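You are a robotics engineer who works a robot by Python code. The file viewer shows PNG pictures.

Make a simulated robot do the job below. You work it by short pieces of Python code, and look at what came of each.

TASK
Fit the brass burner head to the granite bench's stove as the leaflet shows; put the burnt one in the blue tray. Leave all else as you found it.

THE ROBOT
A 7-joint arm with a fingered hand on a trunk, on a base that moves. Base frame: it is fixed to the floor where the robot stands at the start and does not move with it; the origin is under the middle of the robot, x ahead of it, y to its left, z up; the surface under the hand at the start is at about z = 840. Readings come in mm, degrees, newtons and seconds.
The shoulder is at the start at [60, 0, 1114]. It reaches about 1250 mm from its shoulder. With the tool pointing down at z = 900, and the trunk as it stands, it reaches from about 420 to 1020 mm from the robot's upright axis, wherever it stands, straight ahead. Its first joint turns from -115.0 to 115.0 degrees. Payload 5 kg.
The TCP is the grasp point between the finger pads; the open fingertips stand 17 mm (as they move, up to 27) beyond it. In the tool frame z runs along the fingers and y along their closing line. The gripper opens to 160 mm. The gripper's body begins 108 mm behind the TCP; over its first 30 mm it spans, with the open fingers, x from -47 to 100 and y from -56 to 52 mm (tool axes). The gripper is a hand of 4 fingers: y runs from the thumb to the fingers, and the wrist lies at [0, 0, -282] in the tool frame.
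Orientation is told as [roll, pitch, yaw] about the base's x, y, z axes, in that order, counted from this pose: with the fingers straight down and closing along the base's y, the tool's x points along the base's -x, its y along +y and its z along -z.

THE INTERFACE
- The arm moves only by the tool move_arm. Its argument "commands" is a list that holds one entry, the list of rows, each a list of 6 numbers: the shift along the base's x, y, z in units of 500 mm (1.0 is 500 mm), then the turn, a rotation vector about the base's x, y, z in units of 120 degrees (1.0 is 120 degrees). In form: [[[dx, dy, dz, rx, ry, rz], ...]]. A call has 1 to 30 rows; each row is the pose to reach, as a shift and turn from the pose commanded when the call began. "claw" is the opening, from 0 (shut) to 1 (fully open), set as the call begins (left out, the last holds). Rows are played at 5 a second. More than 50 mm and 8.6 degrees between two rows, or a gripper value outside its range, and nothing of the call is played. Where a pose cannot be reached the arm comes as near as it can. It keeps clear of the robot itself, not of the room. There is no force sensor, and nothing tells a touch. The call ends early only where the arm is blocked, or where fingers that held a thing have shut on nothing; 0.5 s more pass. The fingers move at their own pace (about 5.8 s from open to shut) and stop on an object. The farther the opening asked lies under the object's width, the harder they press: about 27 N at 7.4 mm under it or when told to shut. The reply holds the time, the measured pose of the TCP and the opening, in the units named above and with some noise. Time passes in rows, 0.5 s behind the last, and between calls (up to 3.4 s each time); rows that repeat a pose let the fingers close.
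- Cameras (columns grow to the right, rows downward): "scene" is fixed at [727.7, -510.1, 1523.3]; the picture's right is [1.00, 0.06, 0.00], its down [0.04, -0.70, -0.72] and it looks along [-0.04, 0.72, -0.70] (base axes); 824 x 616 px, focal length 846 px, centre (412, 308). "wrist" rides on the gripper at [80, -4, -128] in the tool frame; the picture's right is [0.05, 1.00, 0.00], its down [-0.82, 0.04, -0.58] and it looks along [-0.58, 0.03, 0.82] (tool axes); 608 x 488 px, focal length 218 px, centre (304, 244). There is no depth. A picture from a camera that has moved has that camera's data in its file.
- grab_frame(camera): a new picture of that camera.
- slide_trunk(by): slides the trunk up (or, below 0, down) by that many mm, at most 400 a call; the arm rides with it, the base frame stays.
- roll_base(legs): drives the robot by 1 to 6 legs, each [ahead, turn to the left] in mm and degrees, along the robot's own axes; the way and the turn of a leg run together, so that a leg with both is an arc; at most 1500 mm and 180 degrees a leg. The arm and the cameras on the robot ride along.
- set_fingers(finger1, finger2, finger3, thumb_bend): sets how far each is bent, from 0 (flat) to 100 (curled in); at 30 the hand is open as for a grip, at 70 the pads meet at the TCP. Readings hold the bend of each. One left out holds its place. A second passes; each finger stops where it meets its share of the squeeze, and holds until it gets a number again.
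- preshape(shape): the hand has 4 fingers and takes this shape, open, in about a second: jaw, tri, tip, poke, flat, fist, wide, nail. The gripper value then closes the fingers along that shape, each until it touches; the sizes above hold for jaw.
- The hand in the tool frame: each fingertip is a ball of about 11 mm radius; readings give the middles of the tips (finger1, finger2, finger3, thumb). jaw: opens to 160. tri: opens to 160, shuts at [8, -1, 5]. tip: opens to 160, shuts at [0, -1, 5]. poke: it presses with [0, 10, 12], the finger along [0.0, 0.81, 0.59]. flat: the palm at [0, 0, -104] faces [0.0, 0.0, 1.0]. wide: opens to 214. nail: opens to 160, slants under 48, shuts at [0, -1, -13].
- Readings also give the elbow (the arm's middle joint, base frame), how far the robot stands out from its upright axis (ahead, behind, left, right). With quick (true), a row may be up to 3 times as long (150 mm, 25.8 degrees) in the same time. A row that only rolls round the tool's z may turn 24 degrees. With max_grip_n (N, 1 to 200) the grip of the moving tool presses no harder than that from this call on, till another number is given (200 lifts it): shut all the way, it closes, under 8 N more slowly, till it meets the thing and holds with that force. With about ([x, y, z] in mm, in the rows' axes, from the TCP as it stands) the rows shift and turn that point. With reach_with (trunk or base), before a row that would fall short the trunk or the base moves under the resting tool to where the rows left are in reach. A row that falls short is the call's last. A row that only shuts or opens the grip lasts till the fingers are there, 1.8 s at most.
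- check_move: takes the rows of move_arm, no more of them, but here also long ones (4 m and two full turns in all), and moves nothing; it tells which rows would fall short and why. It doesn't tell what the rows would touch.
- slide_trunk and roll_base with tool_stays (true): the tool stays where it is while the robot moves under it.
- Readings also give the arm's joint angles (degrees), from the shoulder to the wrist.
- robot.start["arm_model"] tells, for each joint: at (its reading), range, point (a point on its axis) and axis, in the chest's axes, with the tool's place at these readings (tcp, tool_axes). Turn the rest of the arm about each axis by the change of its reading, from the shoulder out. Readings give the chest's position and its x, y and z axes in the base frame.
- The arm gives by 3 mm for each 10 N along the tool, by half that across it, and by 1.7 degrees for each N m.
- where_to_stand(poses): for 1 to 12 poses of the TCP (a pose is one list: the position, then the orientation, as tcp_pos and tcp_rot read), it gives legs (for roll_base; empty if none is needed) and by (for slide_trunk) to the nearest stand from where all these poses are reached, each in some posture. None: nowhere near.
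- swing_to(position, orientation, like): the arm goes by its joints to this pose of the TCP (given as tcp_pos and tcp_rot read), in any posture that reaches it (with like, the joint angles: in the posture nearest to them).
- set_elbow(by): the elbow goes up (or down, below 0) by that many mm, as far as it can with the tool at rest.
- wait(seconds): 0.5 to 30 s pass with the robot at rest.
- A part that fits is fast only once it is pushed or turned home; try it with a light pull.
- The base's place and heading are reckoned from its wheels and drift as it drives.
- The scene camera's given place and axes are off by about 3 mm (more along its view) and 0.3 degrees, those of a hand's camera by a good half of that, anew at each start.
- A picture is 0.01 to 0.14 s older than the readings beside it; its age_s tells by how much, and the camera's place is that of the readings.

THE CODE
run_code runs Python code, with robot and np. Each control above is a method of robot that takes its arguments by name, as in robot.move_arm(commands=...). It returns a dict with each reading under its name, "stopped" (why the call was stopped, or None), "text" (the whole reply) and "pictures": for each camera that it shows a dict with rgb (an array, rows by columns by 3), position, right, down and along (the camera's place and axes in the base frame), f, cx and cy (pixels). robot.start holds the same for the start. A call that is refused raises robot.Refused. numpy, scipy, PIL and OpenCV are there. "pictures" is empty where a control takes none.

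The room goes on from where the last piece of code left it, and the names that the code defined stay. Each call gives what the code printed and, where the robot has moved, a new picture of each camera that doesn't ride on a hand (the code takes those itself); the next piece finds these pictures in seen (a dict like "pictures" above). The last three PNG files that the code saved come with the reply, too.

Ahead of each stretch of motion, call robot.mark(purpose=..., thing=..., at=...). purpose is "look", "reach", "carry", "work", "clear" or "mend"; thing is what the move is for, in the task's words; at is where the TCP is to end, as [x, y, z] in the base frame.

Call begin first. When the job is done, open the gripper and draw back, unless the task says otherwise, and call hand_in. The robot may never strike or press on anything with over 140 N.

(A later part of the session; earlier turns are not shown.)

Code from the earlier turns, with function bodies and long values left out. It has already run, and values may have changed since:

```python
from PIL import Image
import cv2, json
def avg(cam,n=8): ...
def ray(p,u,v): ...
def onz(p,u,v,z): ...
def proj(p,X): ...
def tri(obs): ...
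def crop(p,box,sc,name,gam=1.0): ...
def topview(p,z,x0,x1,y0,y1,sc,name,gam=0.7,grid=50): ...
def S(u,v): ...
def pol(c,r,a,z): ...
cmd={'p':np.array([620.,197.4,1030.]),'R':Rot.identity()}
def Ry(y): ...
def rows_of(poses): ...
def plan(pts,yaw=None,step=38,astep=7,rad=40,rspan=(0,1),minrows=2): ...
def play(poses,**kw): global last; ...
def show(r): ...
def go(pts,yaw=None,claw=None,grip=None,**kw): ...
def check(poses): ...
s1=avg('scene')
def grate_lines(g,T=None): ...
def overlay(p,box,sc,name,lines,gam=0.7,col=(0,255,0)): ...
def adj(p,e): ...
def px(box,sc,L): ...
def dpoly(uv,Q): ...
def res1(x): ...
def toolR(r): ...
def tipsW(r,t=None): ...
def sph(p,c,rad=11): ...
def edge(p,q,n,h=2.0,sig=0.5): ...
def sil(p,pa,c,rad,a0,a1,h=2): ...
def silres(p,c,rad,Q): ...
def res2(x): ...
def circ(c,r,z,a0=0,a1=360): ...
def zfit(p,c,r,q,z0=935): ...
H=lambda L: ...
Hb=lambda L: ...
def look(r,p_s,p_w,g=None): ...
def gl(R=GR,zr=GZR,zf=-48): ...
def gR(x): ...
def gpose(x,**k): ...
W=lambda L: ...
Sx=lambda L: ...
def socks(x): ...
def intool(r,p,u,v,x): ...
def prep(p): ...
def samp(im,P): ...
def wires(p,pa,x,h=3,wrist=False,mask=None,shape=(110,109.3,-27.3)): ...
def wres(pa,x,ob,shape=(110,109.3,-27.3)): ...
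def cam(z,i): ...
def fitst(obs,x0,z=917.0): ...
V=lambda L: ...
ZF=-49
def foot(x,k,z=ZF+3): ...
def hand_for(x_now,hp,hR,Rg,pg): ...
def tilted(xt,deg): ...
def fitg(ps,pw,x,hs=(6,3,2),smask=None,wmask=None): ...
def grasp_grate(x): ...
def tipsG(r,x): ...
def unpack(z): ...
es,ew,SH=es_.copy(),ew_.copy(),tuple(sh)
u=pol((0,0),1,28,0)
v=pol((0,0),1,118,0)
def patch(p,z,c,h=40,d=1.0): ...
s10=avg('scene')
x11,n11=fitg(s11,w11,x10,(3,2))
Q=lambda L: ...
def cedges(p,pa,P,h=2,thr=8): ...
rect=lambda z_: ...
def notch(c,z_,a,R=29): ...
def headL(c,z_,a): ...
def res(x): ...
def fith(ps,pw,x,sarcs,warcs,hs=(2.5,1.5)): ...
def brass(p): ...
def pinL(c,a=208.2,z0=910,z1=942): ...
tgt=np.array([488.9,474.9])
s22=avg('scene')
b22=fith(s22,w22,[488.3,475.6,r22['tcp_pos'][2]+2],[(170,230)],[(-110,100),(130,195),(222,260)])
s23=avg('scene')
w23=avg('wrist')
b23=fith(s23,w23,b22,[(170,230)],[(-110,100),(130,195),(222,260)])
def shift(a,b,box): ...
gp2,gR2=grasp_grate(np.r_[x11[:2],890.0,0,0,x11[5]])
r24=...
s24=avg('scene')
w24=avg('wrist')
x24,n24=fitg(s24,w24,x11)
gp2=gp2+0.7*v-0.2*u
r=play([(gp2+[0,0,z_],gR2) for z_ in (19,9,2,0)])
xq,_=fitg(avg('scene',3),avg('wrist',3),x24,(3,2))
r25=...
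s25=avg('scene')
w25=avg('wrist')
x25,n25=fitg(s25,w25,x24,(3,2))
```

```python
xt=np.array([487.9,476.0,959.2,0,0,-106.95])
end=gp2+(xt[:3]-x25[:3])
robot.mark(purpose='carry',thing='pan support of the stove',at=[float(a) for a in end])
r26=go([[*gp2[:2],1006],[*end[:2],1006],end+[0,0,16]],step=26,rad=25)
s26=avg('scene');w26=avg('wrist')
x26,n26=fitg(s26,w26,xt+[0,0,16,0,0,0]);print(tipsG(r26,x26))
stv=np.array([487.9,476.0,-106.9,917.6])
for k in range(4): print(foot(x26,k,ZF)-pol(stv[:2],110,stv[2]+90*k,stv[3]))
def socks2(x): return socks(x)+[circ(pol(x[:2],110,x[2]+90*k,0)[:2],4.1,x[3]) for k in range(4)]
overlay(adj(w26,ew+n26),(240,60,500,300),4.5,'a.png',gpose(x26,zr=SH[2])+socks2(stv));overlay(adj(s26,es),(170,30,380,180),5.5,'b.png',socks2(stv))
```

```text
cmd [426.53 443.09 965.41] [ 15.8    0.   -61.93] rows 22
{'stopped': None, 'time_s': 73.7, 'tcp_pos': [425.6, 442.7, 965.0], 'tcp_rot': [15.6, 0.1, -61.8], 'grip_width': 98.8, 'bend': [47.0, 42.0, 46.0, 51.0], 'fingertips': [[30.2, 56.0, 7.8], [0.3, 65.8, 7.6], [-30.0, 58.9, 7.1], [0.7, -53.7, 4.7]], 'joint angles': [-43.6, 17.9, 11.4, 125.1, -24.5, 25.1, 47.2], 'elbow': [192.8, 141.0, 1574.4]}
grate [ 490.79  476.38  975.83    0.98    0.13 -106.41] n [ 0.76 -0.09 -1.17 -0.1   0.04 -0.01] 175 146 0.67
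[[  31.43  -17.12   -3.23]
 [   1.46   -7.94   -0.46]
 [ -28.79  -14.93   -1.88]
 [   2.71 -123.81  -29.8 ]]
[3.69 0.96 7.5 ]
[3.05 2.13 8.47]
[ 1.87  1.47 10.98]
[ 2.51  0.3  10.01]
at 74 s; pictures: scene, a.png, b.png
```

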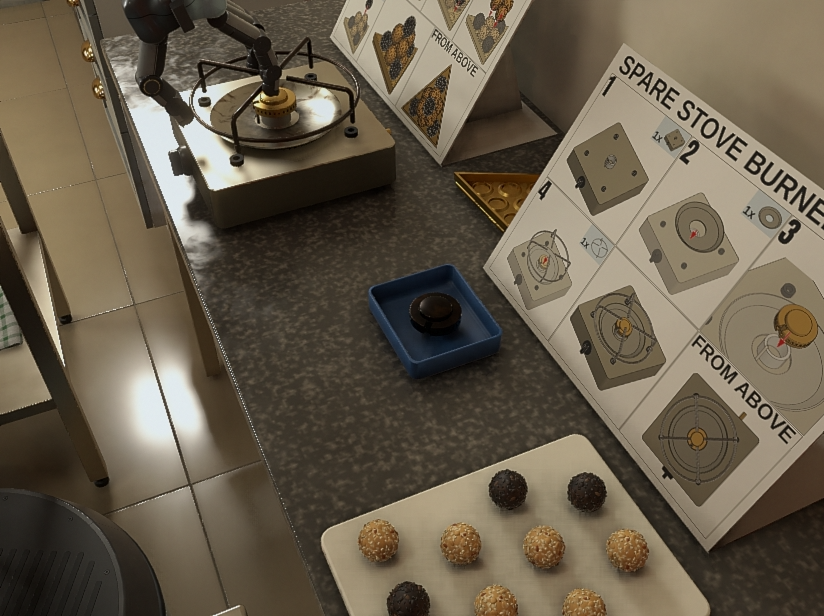

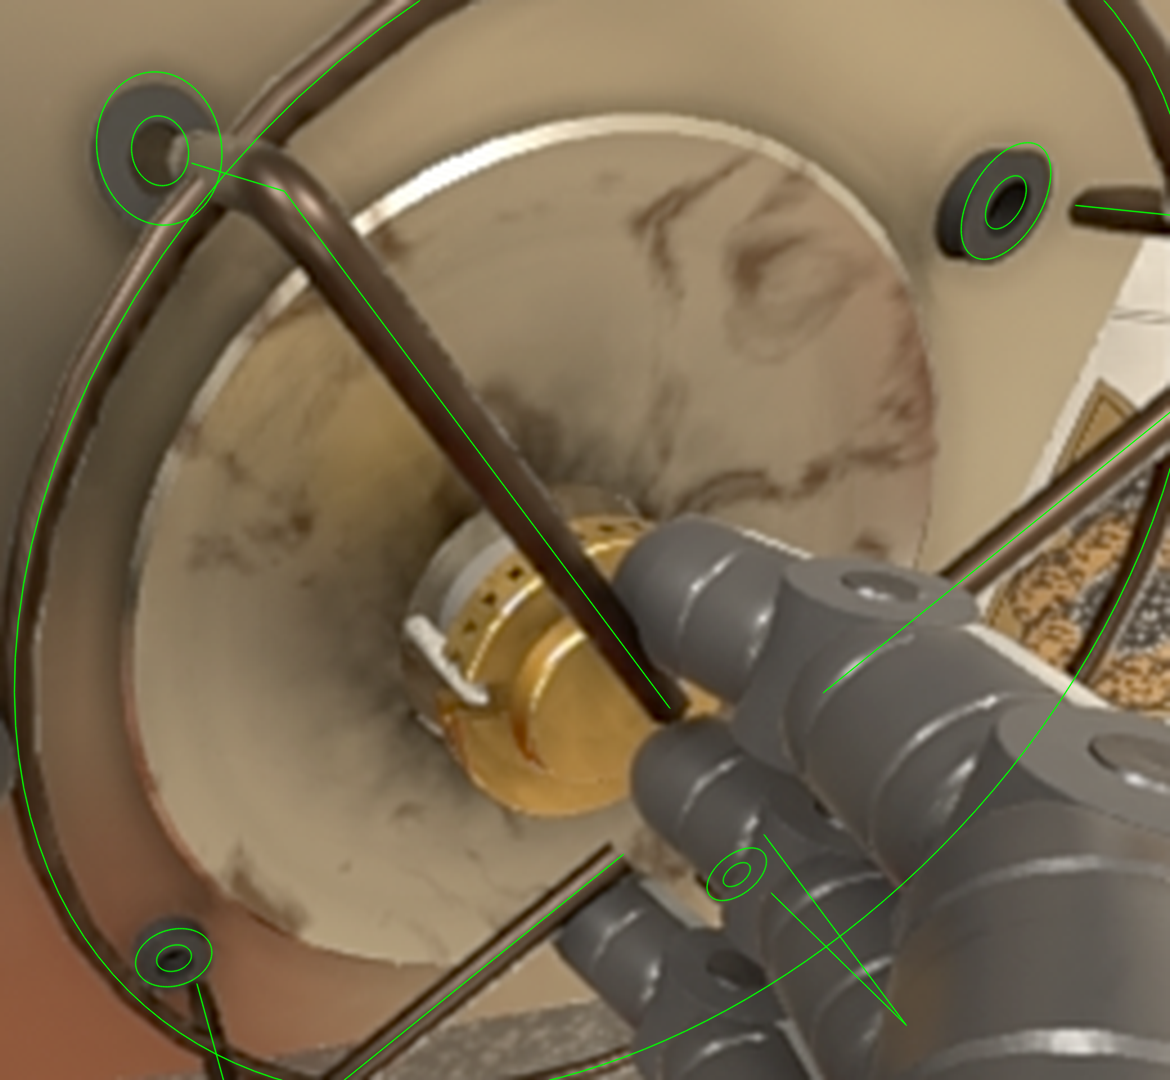

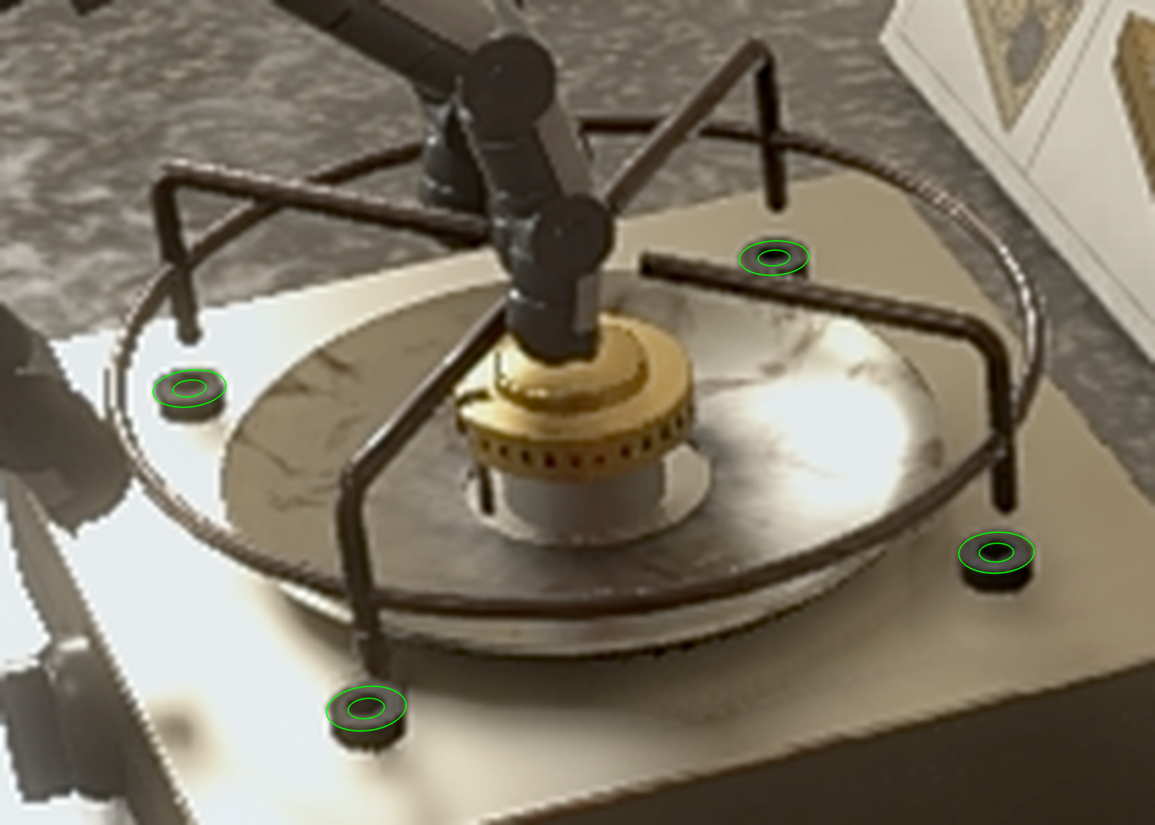

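```python
xt=np.array([488.0,475.8,959.2,0,0,-106.9]);stv[:2]=xt[:2]
robot.mark(purpose='carry',thing='pan support of the stove',at=[float(a) for a in hand_for(x26,cmd['p'],cmd['R'],gR(xt),xt[:3])[0]])
r=play([hand_for(x26,cmd['p'],cmd['R'],gR(xt),xt[:3]+[0,0,z_]) for z_ in (13,10)])
s27=avg('scene');w27=avg('wrist')
x27,n27=fitg(s27,w27,xt+[0,0,10,0,0,0],(3,2))
E=np.array([foot(x27,k,ZF)-pol(stv[:2],110,stv[2]+90*k,stv[3]) for k in range(4)]);print(E)
if np.abs(E[:,:2]).max()<1.6:
    r28=play([hand_for(x27,cmd['p'],cmd['R'],gR(xt),xt[:3]+[0,0,z_]) for z_ in (8.5,6,3,0.5,-0.3)])
    s28=avg('scene');w28=avg('wrist')
    x28,n28=fitg(s28,w28,xt,(4,2))
    print(np.array([foot(x28,k,ZF)-pol(stv[:2],110,stv[2]+90*k,stv[3]) for k in range(4)]),tipsG(r28,x28))
    crop(w28,(200,50,520,330),3.5,'a.png',.7);crop(s28,(170,30,380,180),5.5,'b.png',.7)
```

```text
cmd [423.47 442.89 959.2 ] [ 15.45  -0.93 -62.43] rows 2
{'stopped': None, 'time_s': 74.4, 'tcp_pos': [423.1, 442.6, 959.1], 'tcp_rot': [15.5, -0.8, -62.4], 'grip_width': 98.8, 'bend': [47.0, 42.0, 46.0, 51.0], 'fingertips': [[30.2, 56.0, 7.8], [0.3, 65.8, 7.6], [-30.0, 58.9, 7.1], [0.7, -53.7, 4.7]], 'joint angles': [-45.4, 18.4, 10.3, 125.2, -26.1, 25.3, 49.6], 'elbow': [191.6, 146.8, 1576.9]}
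grate [ 487.03  475.98  969.79    0.21   -0.21 -106.92] n [ 0.62 -0.05 -0.16 -0.02  0.04 -0.02] 179 142 0.7
[[-0.83  0.37  2.69]
 [-0.81  0.32  3.46]
 [-0.75  0.34  3.69]
 [-0.78  0.4   2.92]]
cmd [424.42 442.65 948.67] [ 15.17  -1.01 -62.4 ] rows 5
{'stopped': None, 'time_s': 75.6, 'tcp_pos': [424.3, 443.7, 948.6], 'tcp_rot': [15.2, -0.9, -62.4], 'grip_width': 98.8, 'bend': [47.0, 42.0, 46.0, 51.0], 'fingertips': [[30.2, 56.0, 7.8], [0.3, 65.8, 7.6], [-30.0, 58.9, 7.1], [0.7, -53.7, 4.7]], 'joint angles': [-45.8, 19.5, 9.6, 125.3, -26.9, 24.6, 50.4], 'elbow': [198.5, 152.7, 1570.4]}
grate [ 488.37  475.4   959.43    0.06   -0.1  -106.9 ] n [ 0.3  -0.03 -0.15 -0.    0.08 -0.02] 178 136 0.83
[[ 0.46 -0.35 -7.34]
 [ 0.46 -0.34 -7.02]
 [ 0.45 -0.34 -7.  ]
 [ 0.45 -0.35 -7.32]] [[  32.03  -15.1    -4.15]
 [   2.1    -5.96   -0.92]
 [ -28.16  -13.01   -1.77]
 [   3.07 -122.03  -29.45]]
at 76 s; pictures: scene, a.png, b.png
```

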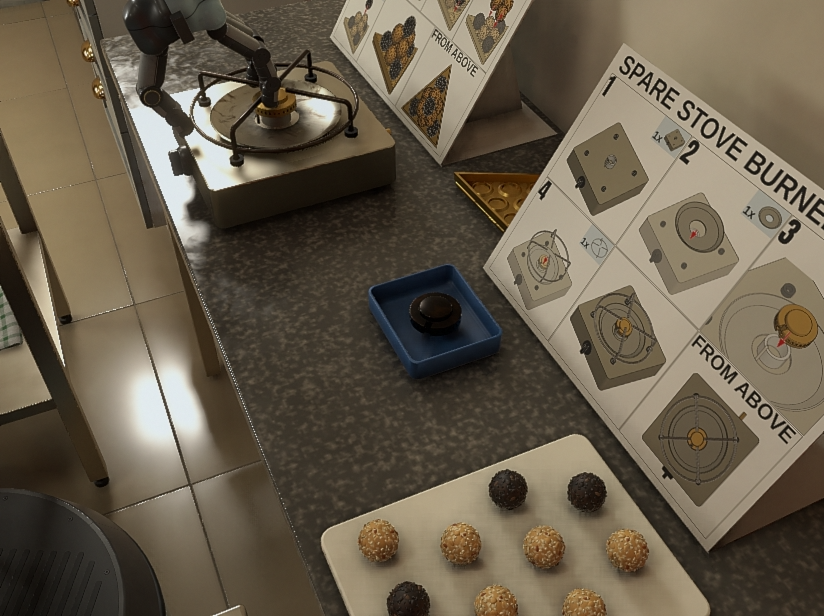

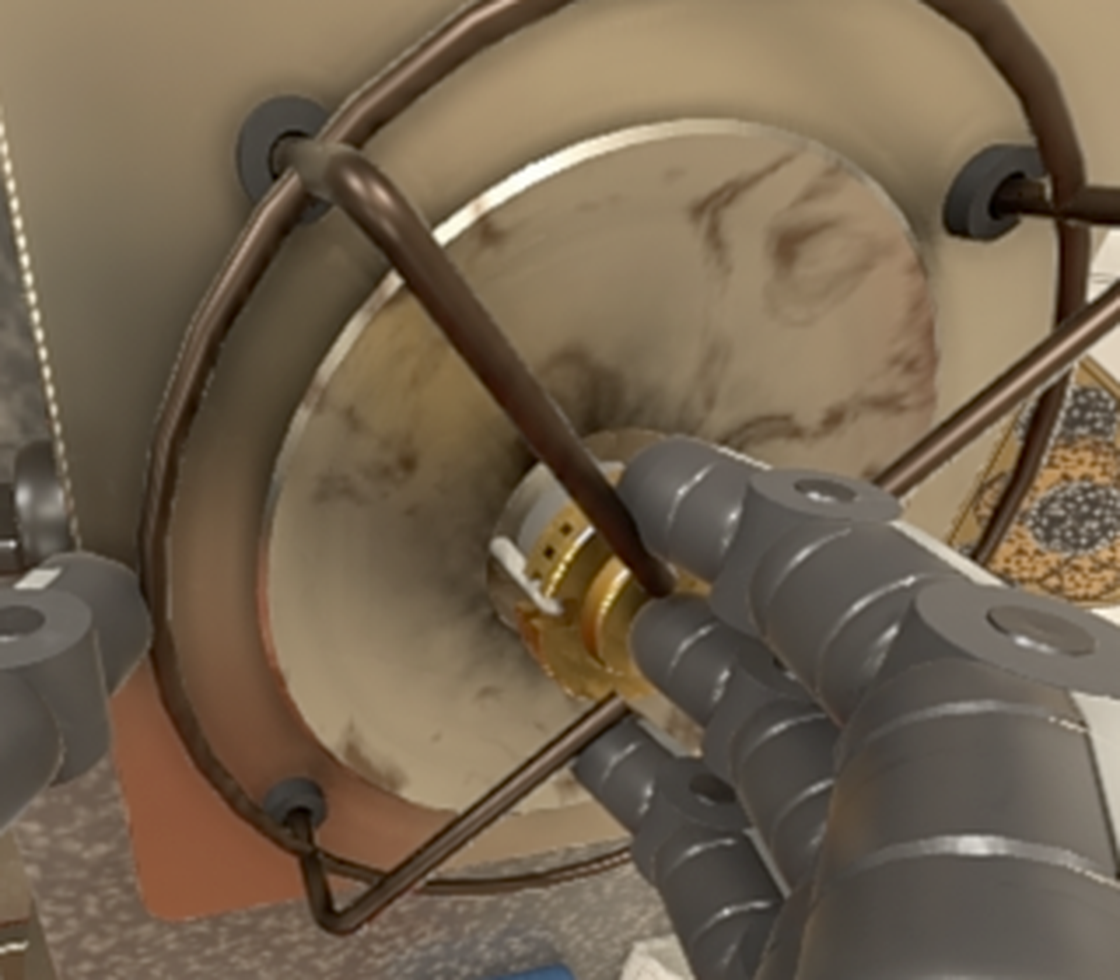

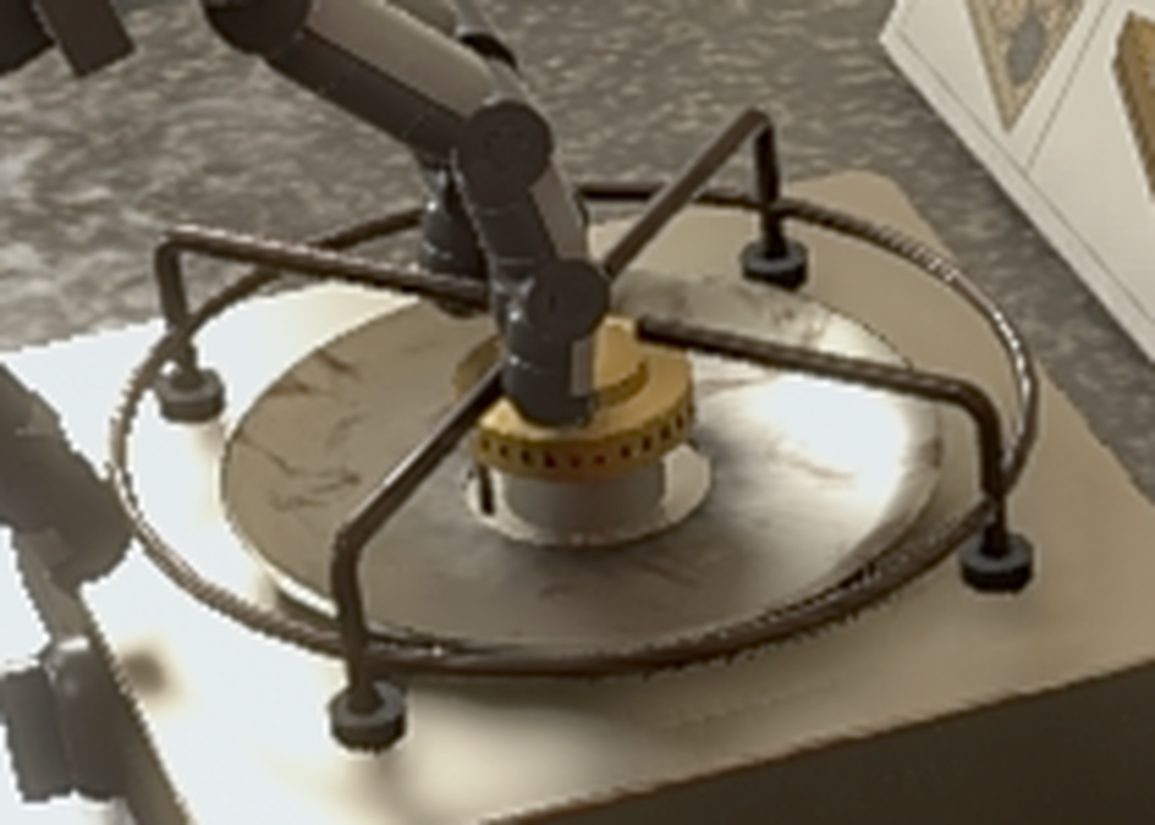

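```python
fin=cmd['p']+[0,0,135]-25*u
robot.mark(purpose='clear',thing='pan support of the stove',at=[float(a) for a in fin])
r=robot.set_fingers(finger1=42,finger3=42,thumb_bend=42);show(r);print(tipsG(r,x28))
if max(r['bend'])<44.5:
    r29=go([cmd['p']+[0,0,65],fin],step=24,rad=25)
s29=avg('scene');w29=avg('wrist')
x29,n29=fitg(s29,w29,xt,(4,2))
print(np.array([foot(x29,k,ZF)-pol(stv[:2],110,stv[2]+90*k,stv[3]) for k in range(4)]))
b29=fith(s29,w29,b23,[(270,330)],[(0,60),(90,150),(265,330)])
crop(w29,(150,20,450,280),4,'a.png',.7);crop(s29,(160,20,410,240),4.5,'b.png',.7)
Image.fromarray(np.clip(np.abs(s29['rgb'].astype(int)-s1['rgb'])*3,0,255).astype(np.uint8)).save('c.png')
```

```text
{'stopped': None, 'time_s': 76.9, 'tcp_pos': [423.8, 443.3, 948.3], 'tcp_rot': [15.4, -0.9, -62.4], 'grip_width': 124.9, 'bend': [42.0, 42.0, 42.0, 41.0], 'fingertips': [[29.3, 66.1, 8.2], [0.3, 65.8, 7.6], [-30.2, 66.3, 6.8], [0.1, -70.1, 3.7]], 'joint angles': [-46.1, 19.4, 9.4, 125.4, -27.2, 24.3, 50.8], 'elbow': [201.8, 151.5, 1573.0]}
[[  30.97   -5.92   -1.94]
 [   1.98   -6.62   -0.99]
 [ -28.5    -6.62    0.39]
 [   2.43 -138.68  -33.31]]
cmd [ 402.35  430.91 1083.67] [ 15.17  -1.01 -62.4 ] rows 8
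{'stopped': None, 'time_s': 79.0, 'tcp_pos': [402.1, 429.7, 1084.6], 'tcp_rot': [15.4, -0.8, -62.4], 'grip_width': 124.3, 'bend': [42.0, 42.0, 42.0, 42.0], 'fingertips': [[29.3, 66.1, 8.2], [0.3, 65.8, 7.6], [-30.2, 66.3, 6.8], [0.3, -69.2, 3.3]], 'joint angles': [-41.3, 6.2, 15.2, 122.0, -15.3, 39.8, 39.3], 'elbow': [123.9, 69.9, 1605.2]}
grate [ 488.46  475.56  959.14    0.08   -0.05 -106.92] n [ 0.89  0.01  0.23 -0.01  0.05  0.  ] 194 172 0.7
[[ 0.47 -0.16 -7.64]
 [ 0.5  -0.2  -7.42]
 [ 0.54 -0.18 -7.28]
 [ 0.52 -0.14 -7.51]]
head [487.37 475.38 942.99] 0.35948184275265077 112
at 79 s; pictures: scene, a.png, b.png, c.png
```

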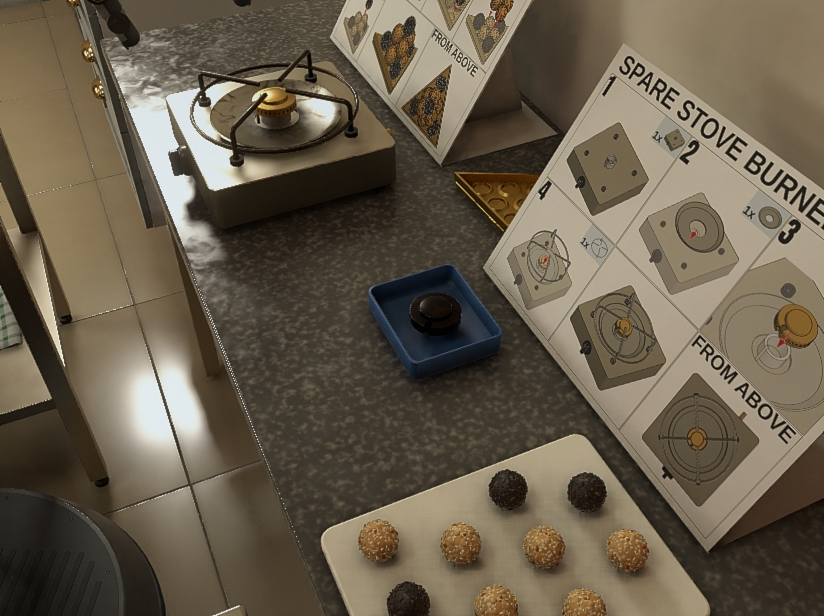

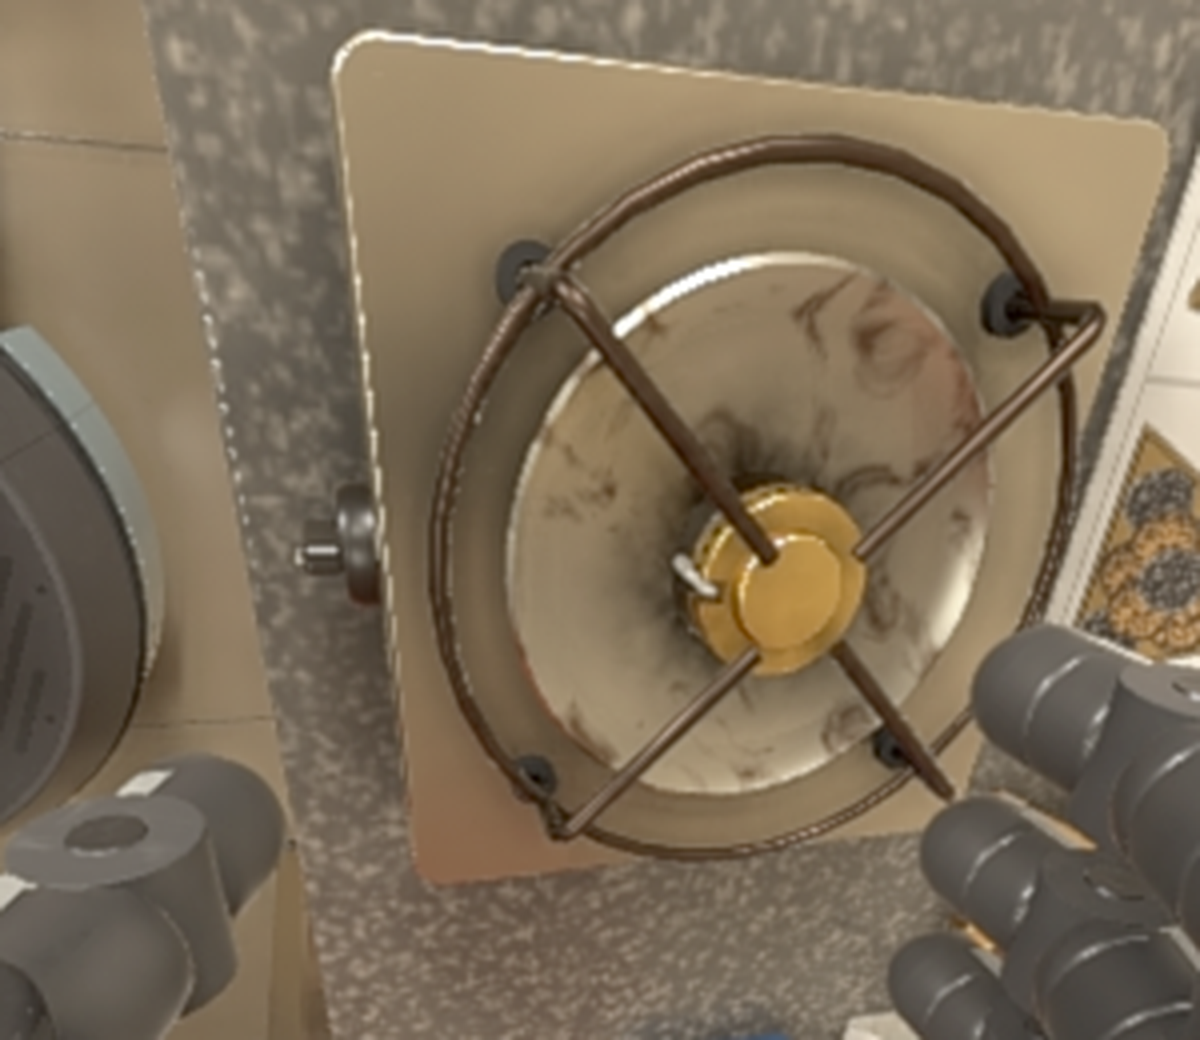

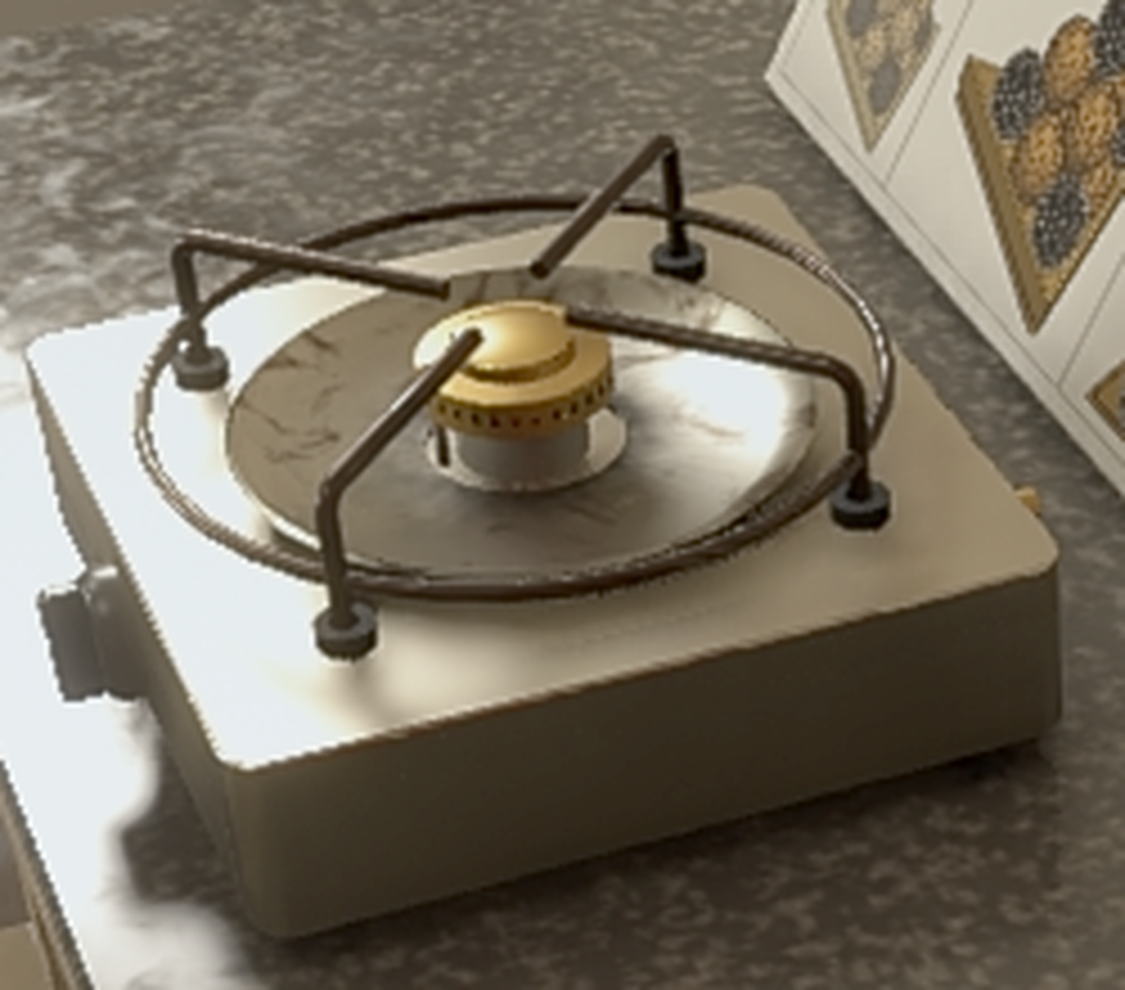

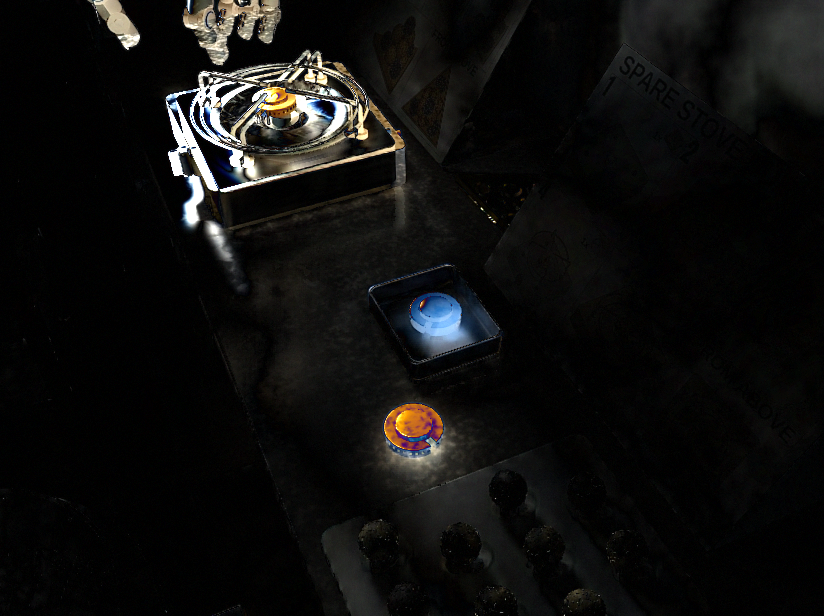

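Request:
hand_in()

```text
Handed in.
```

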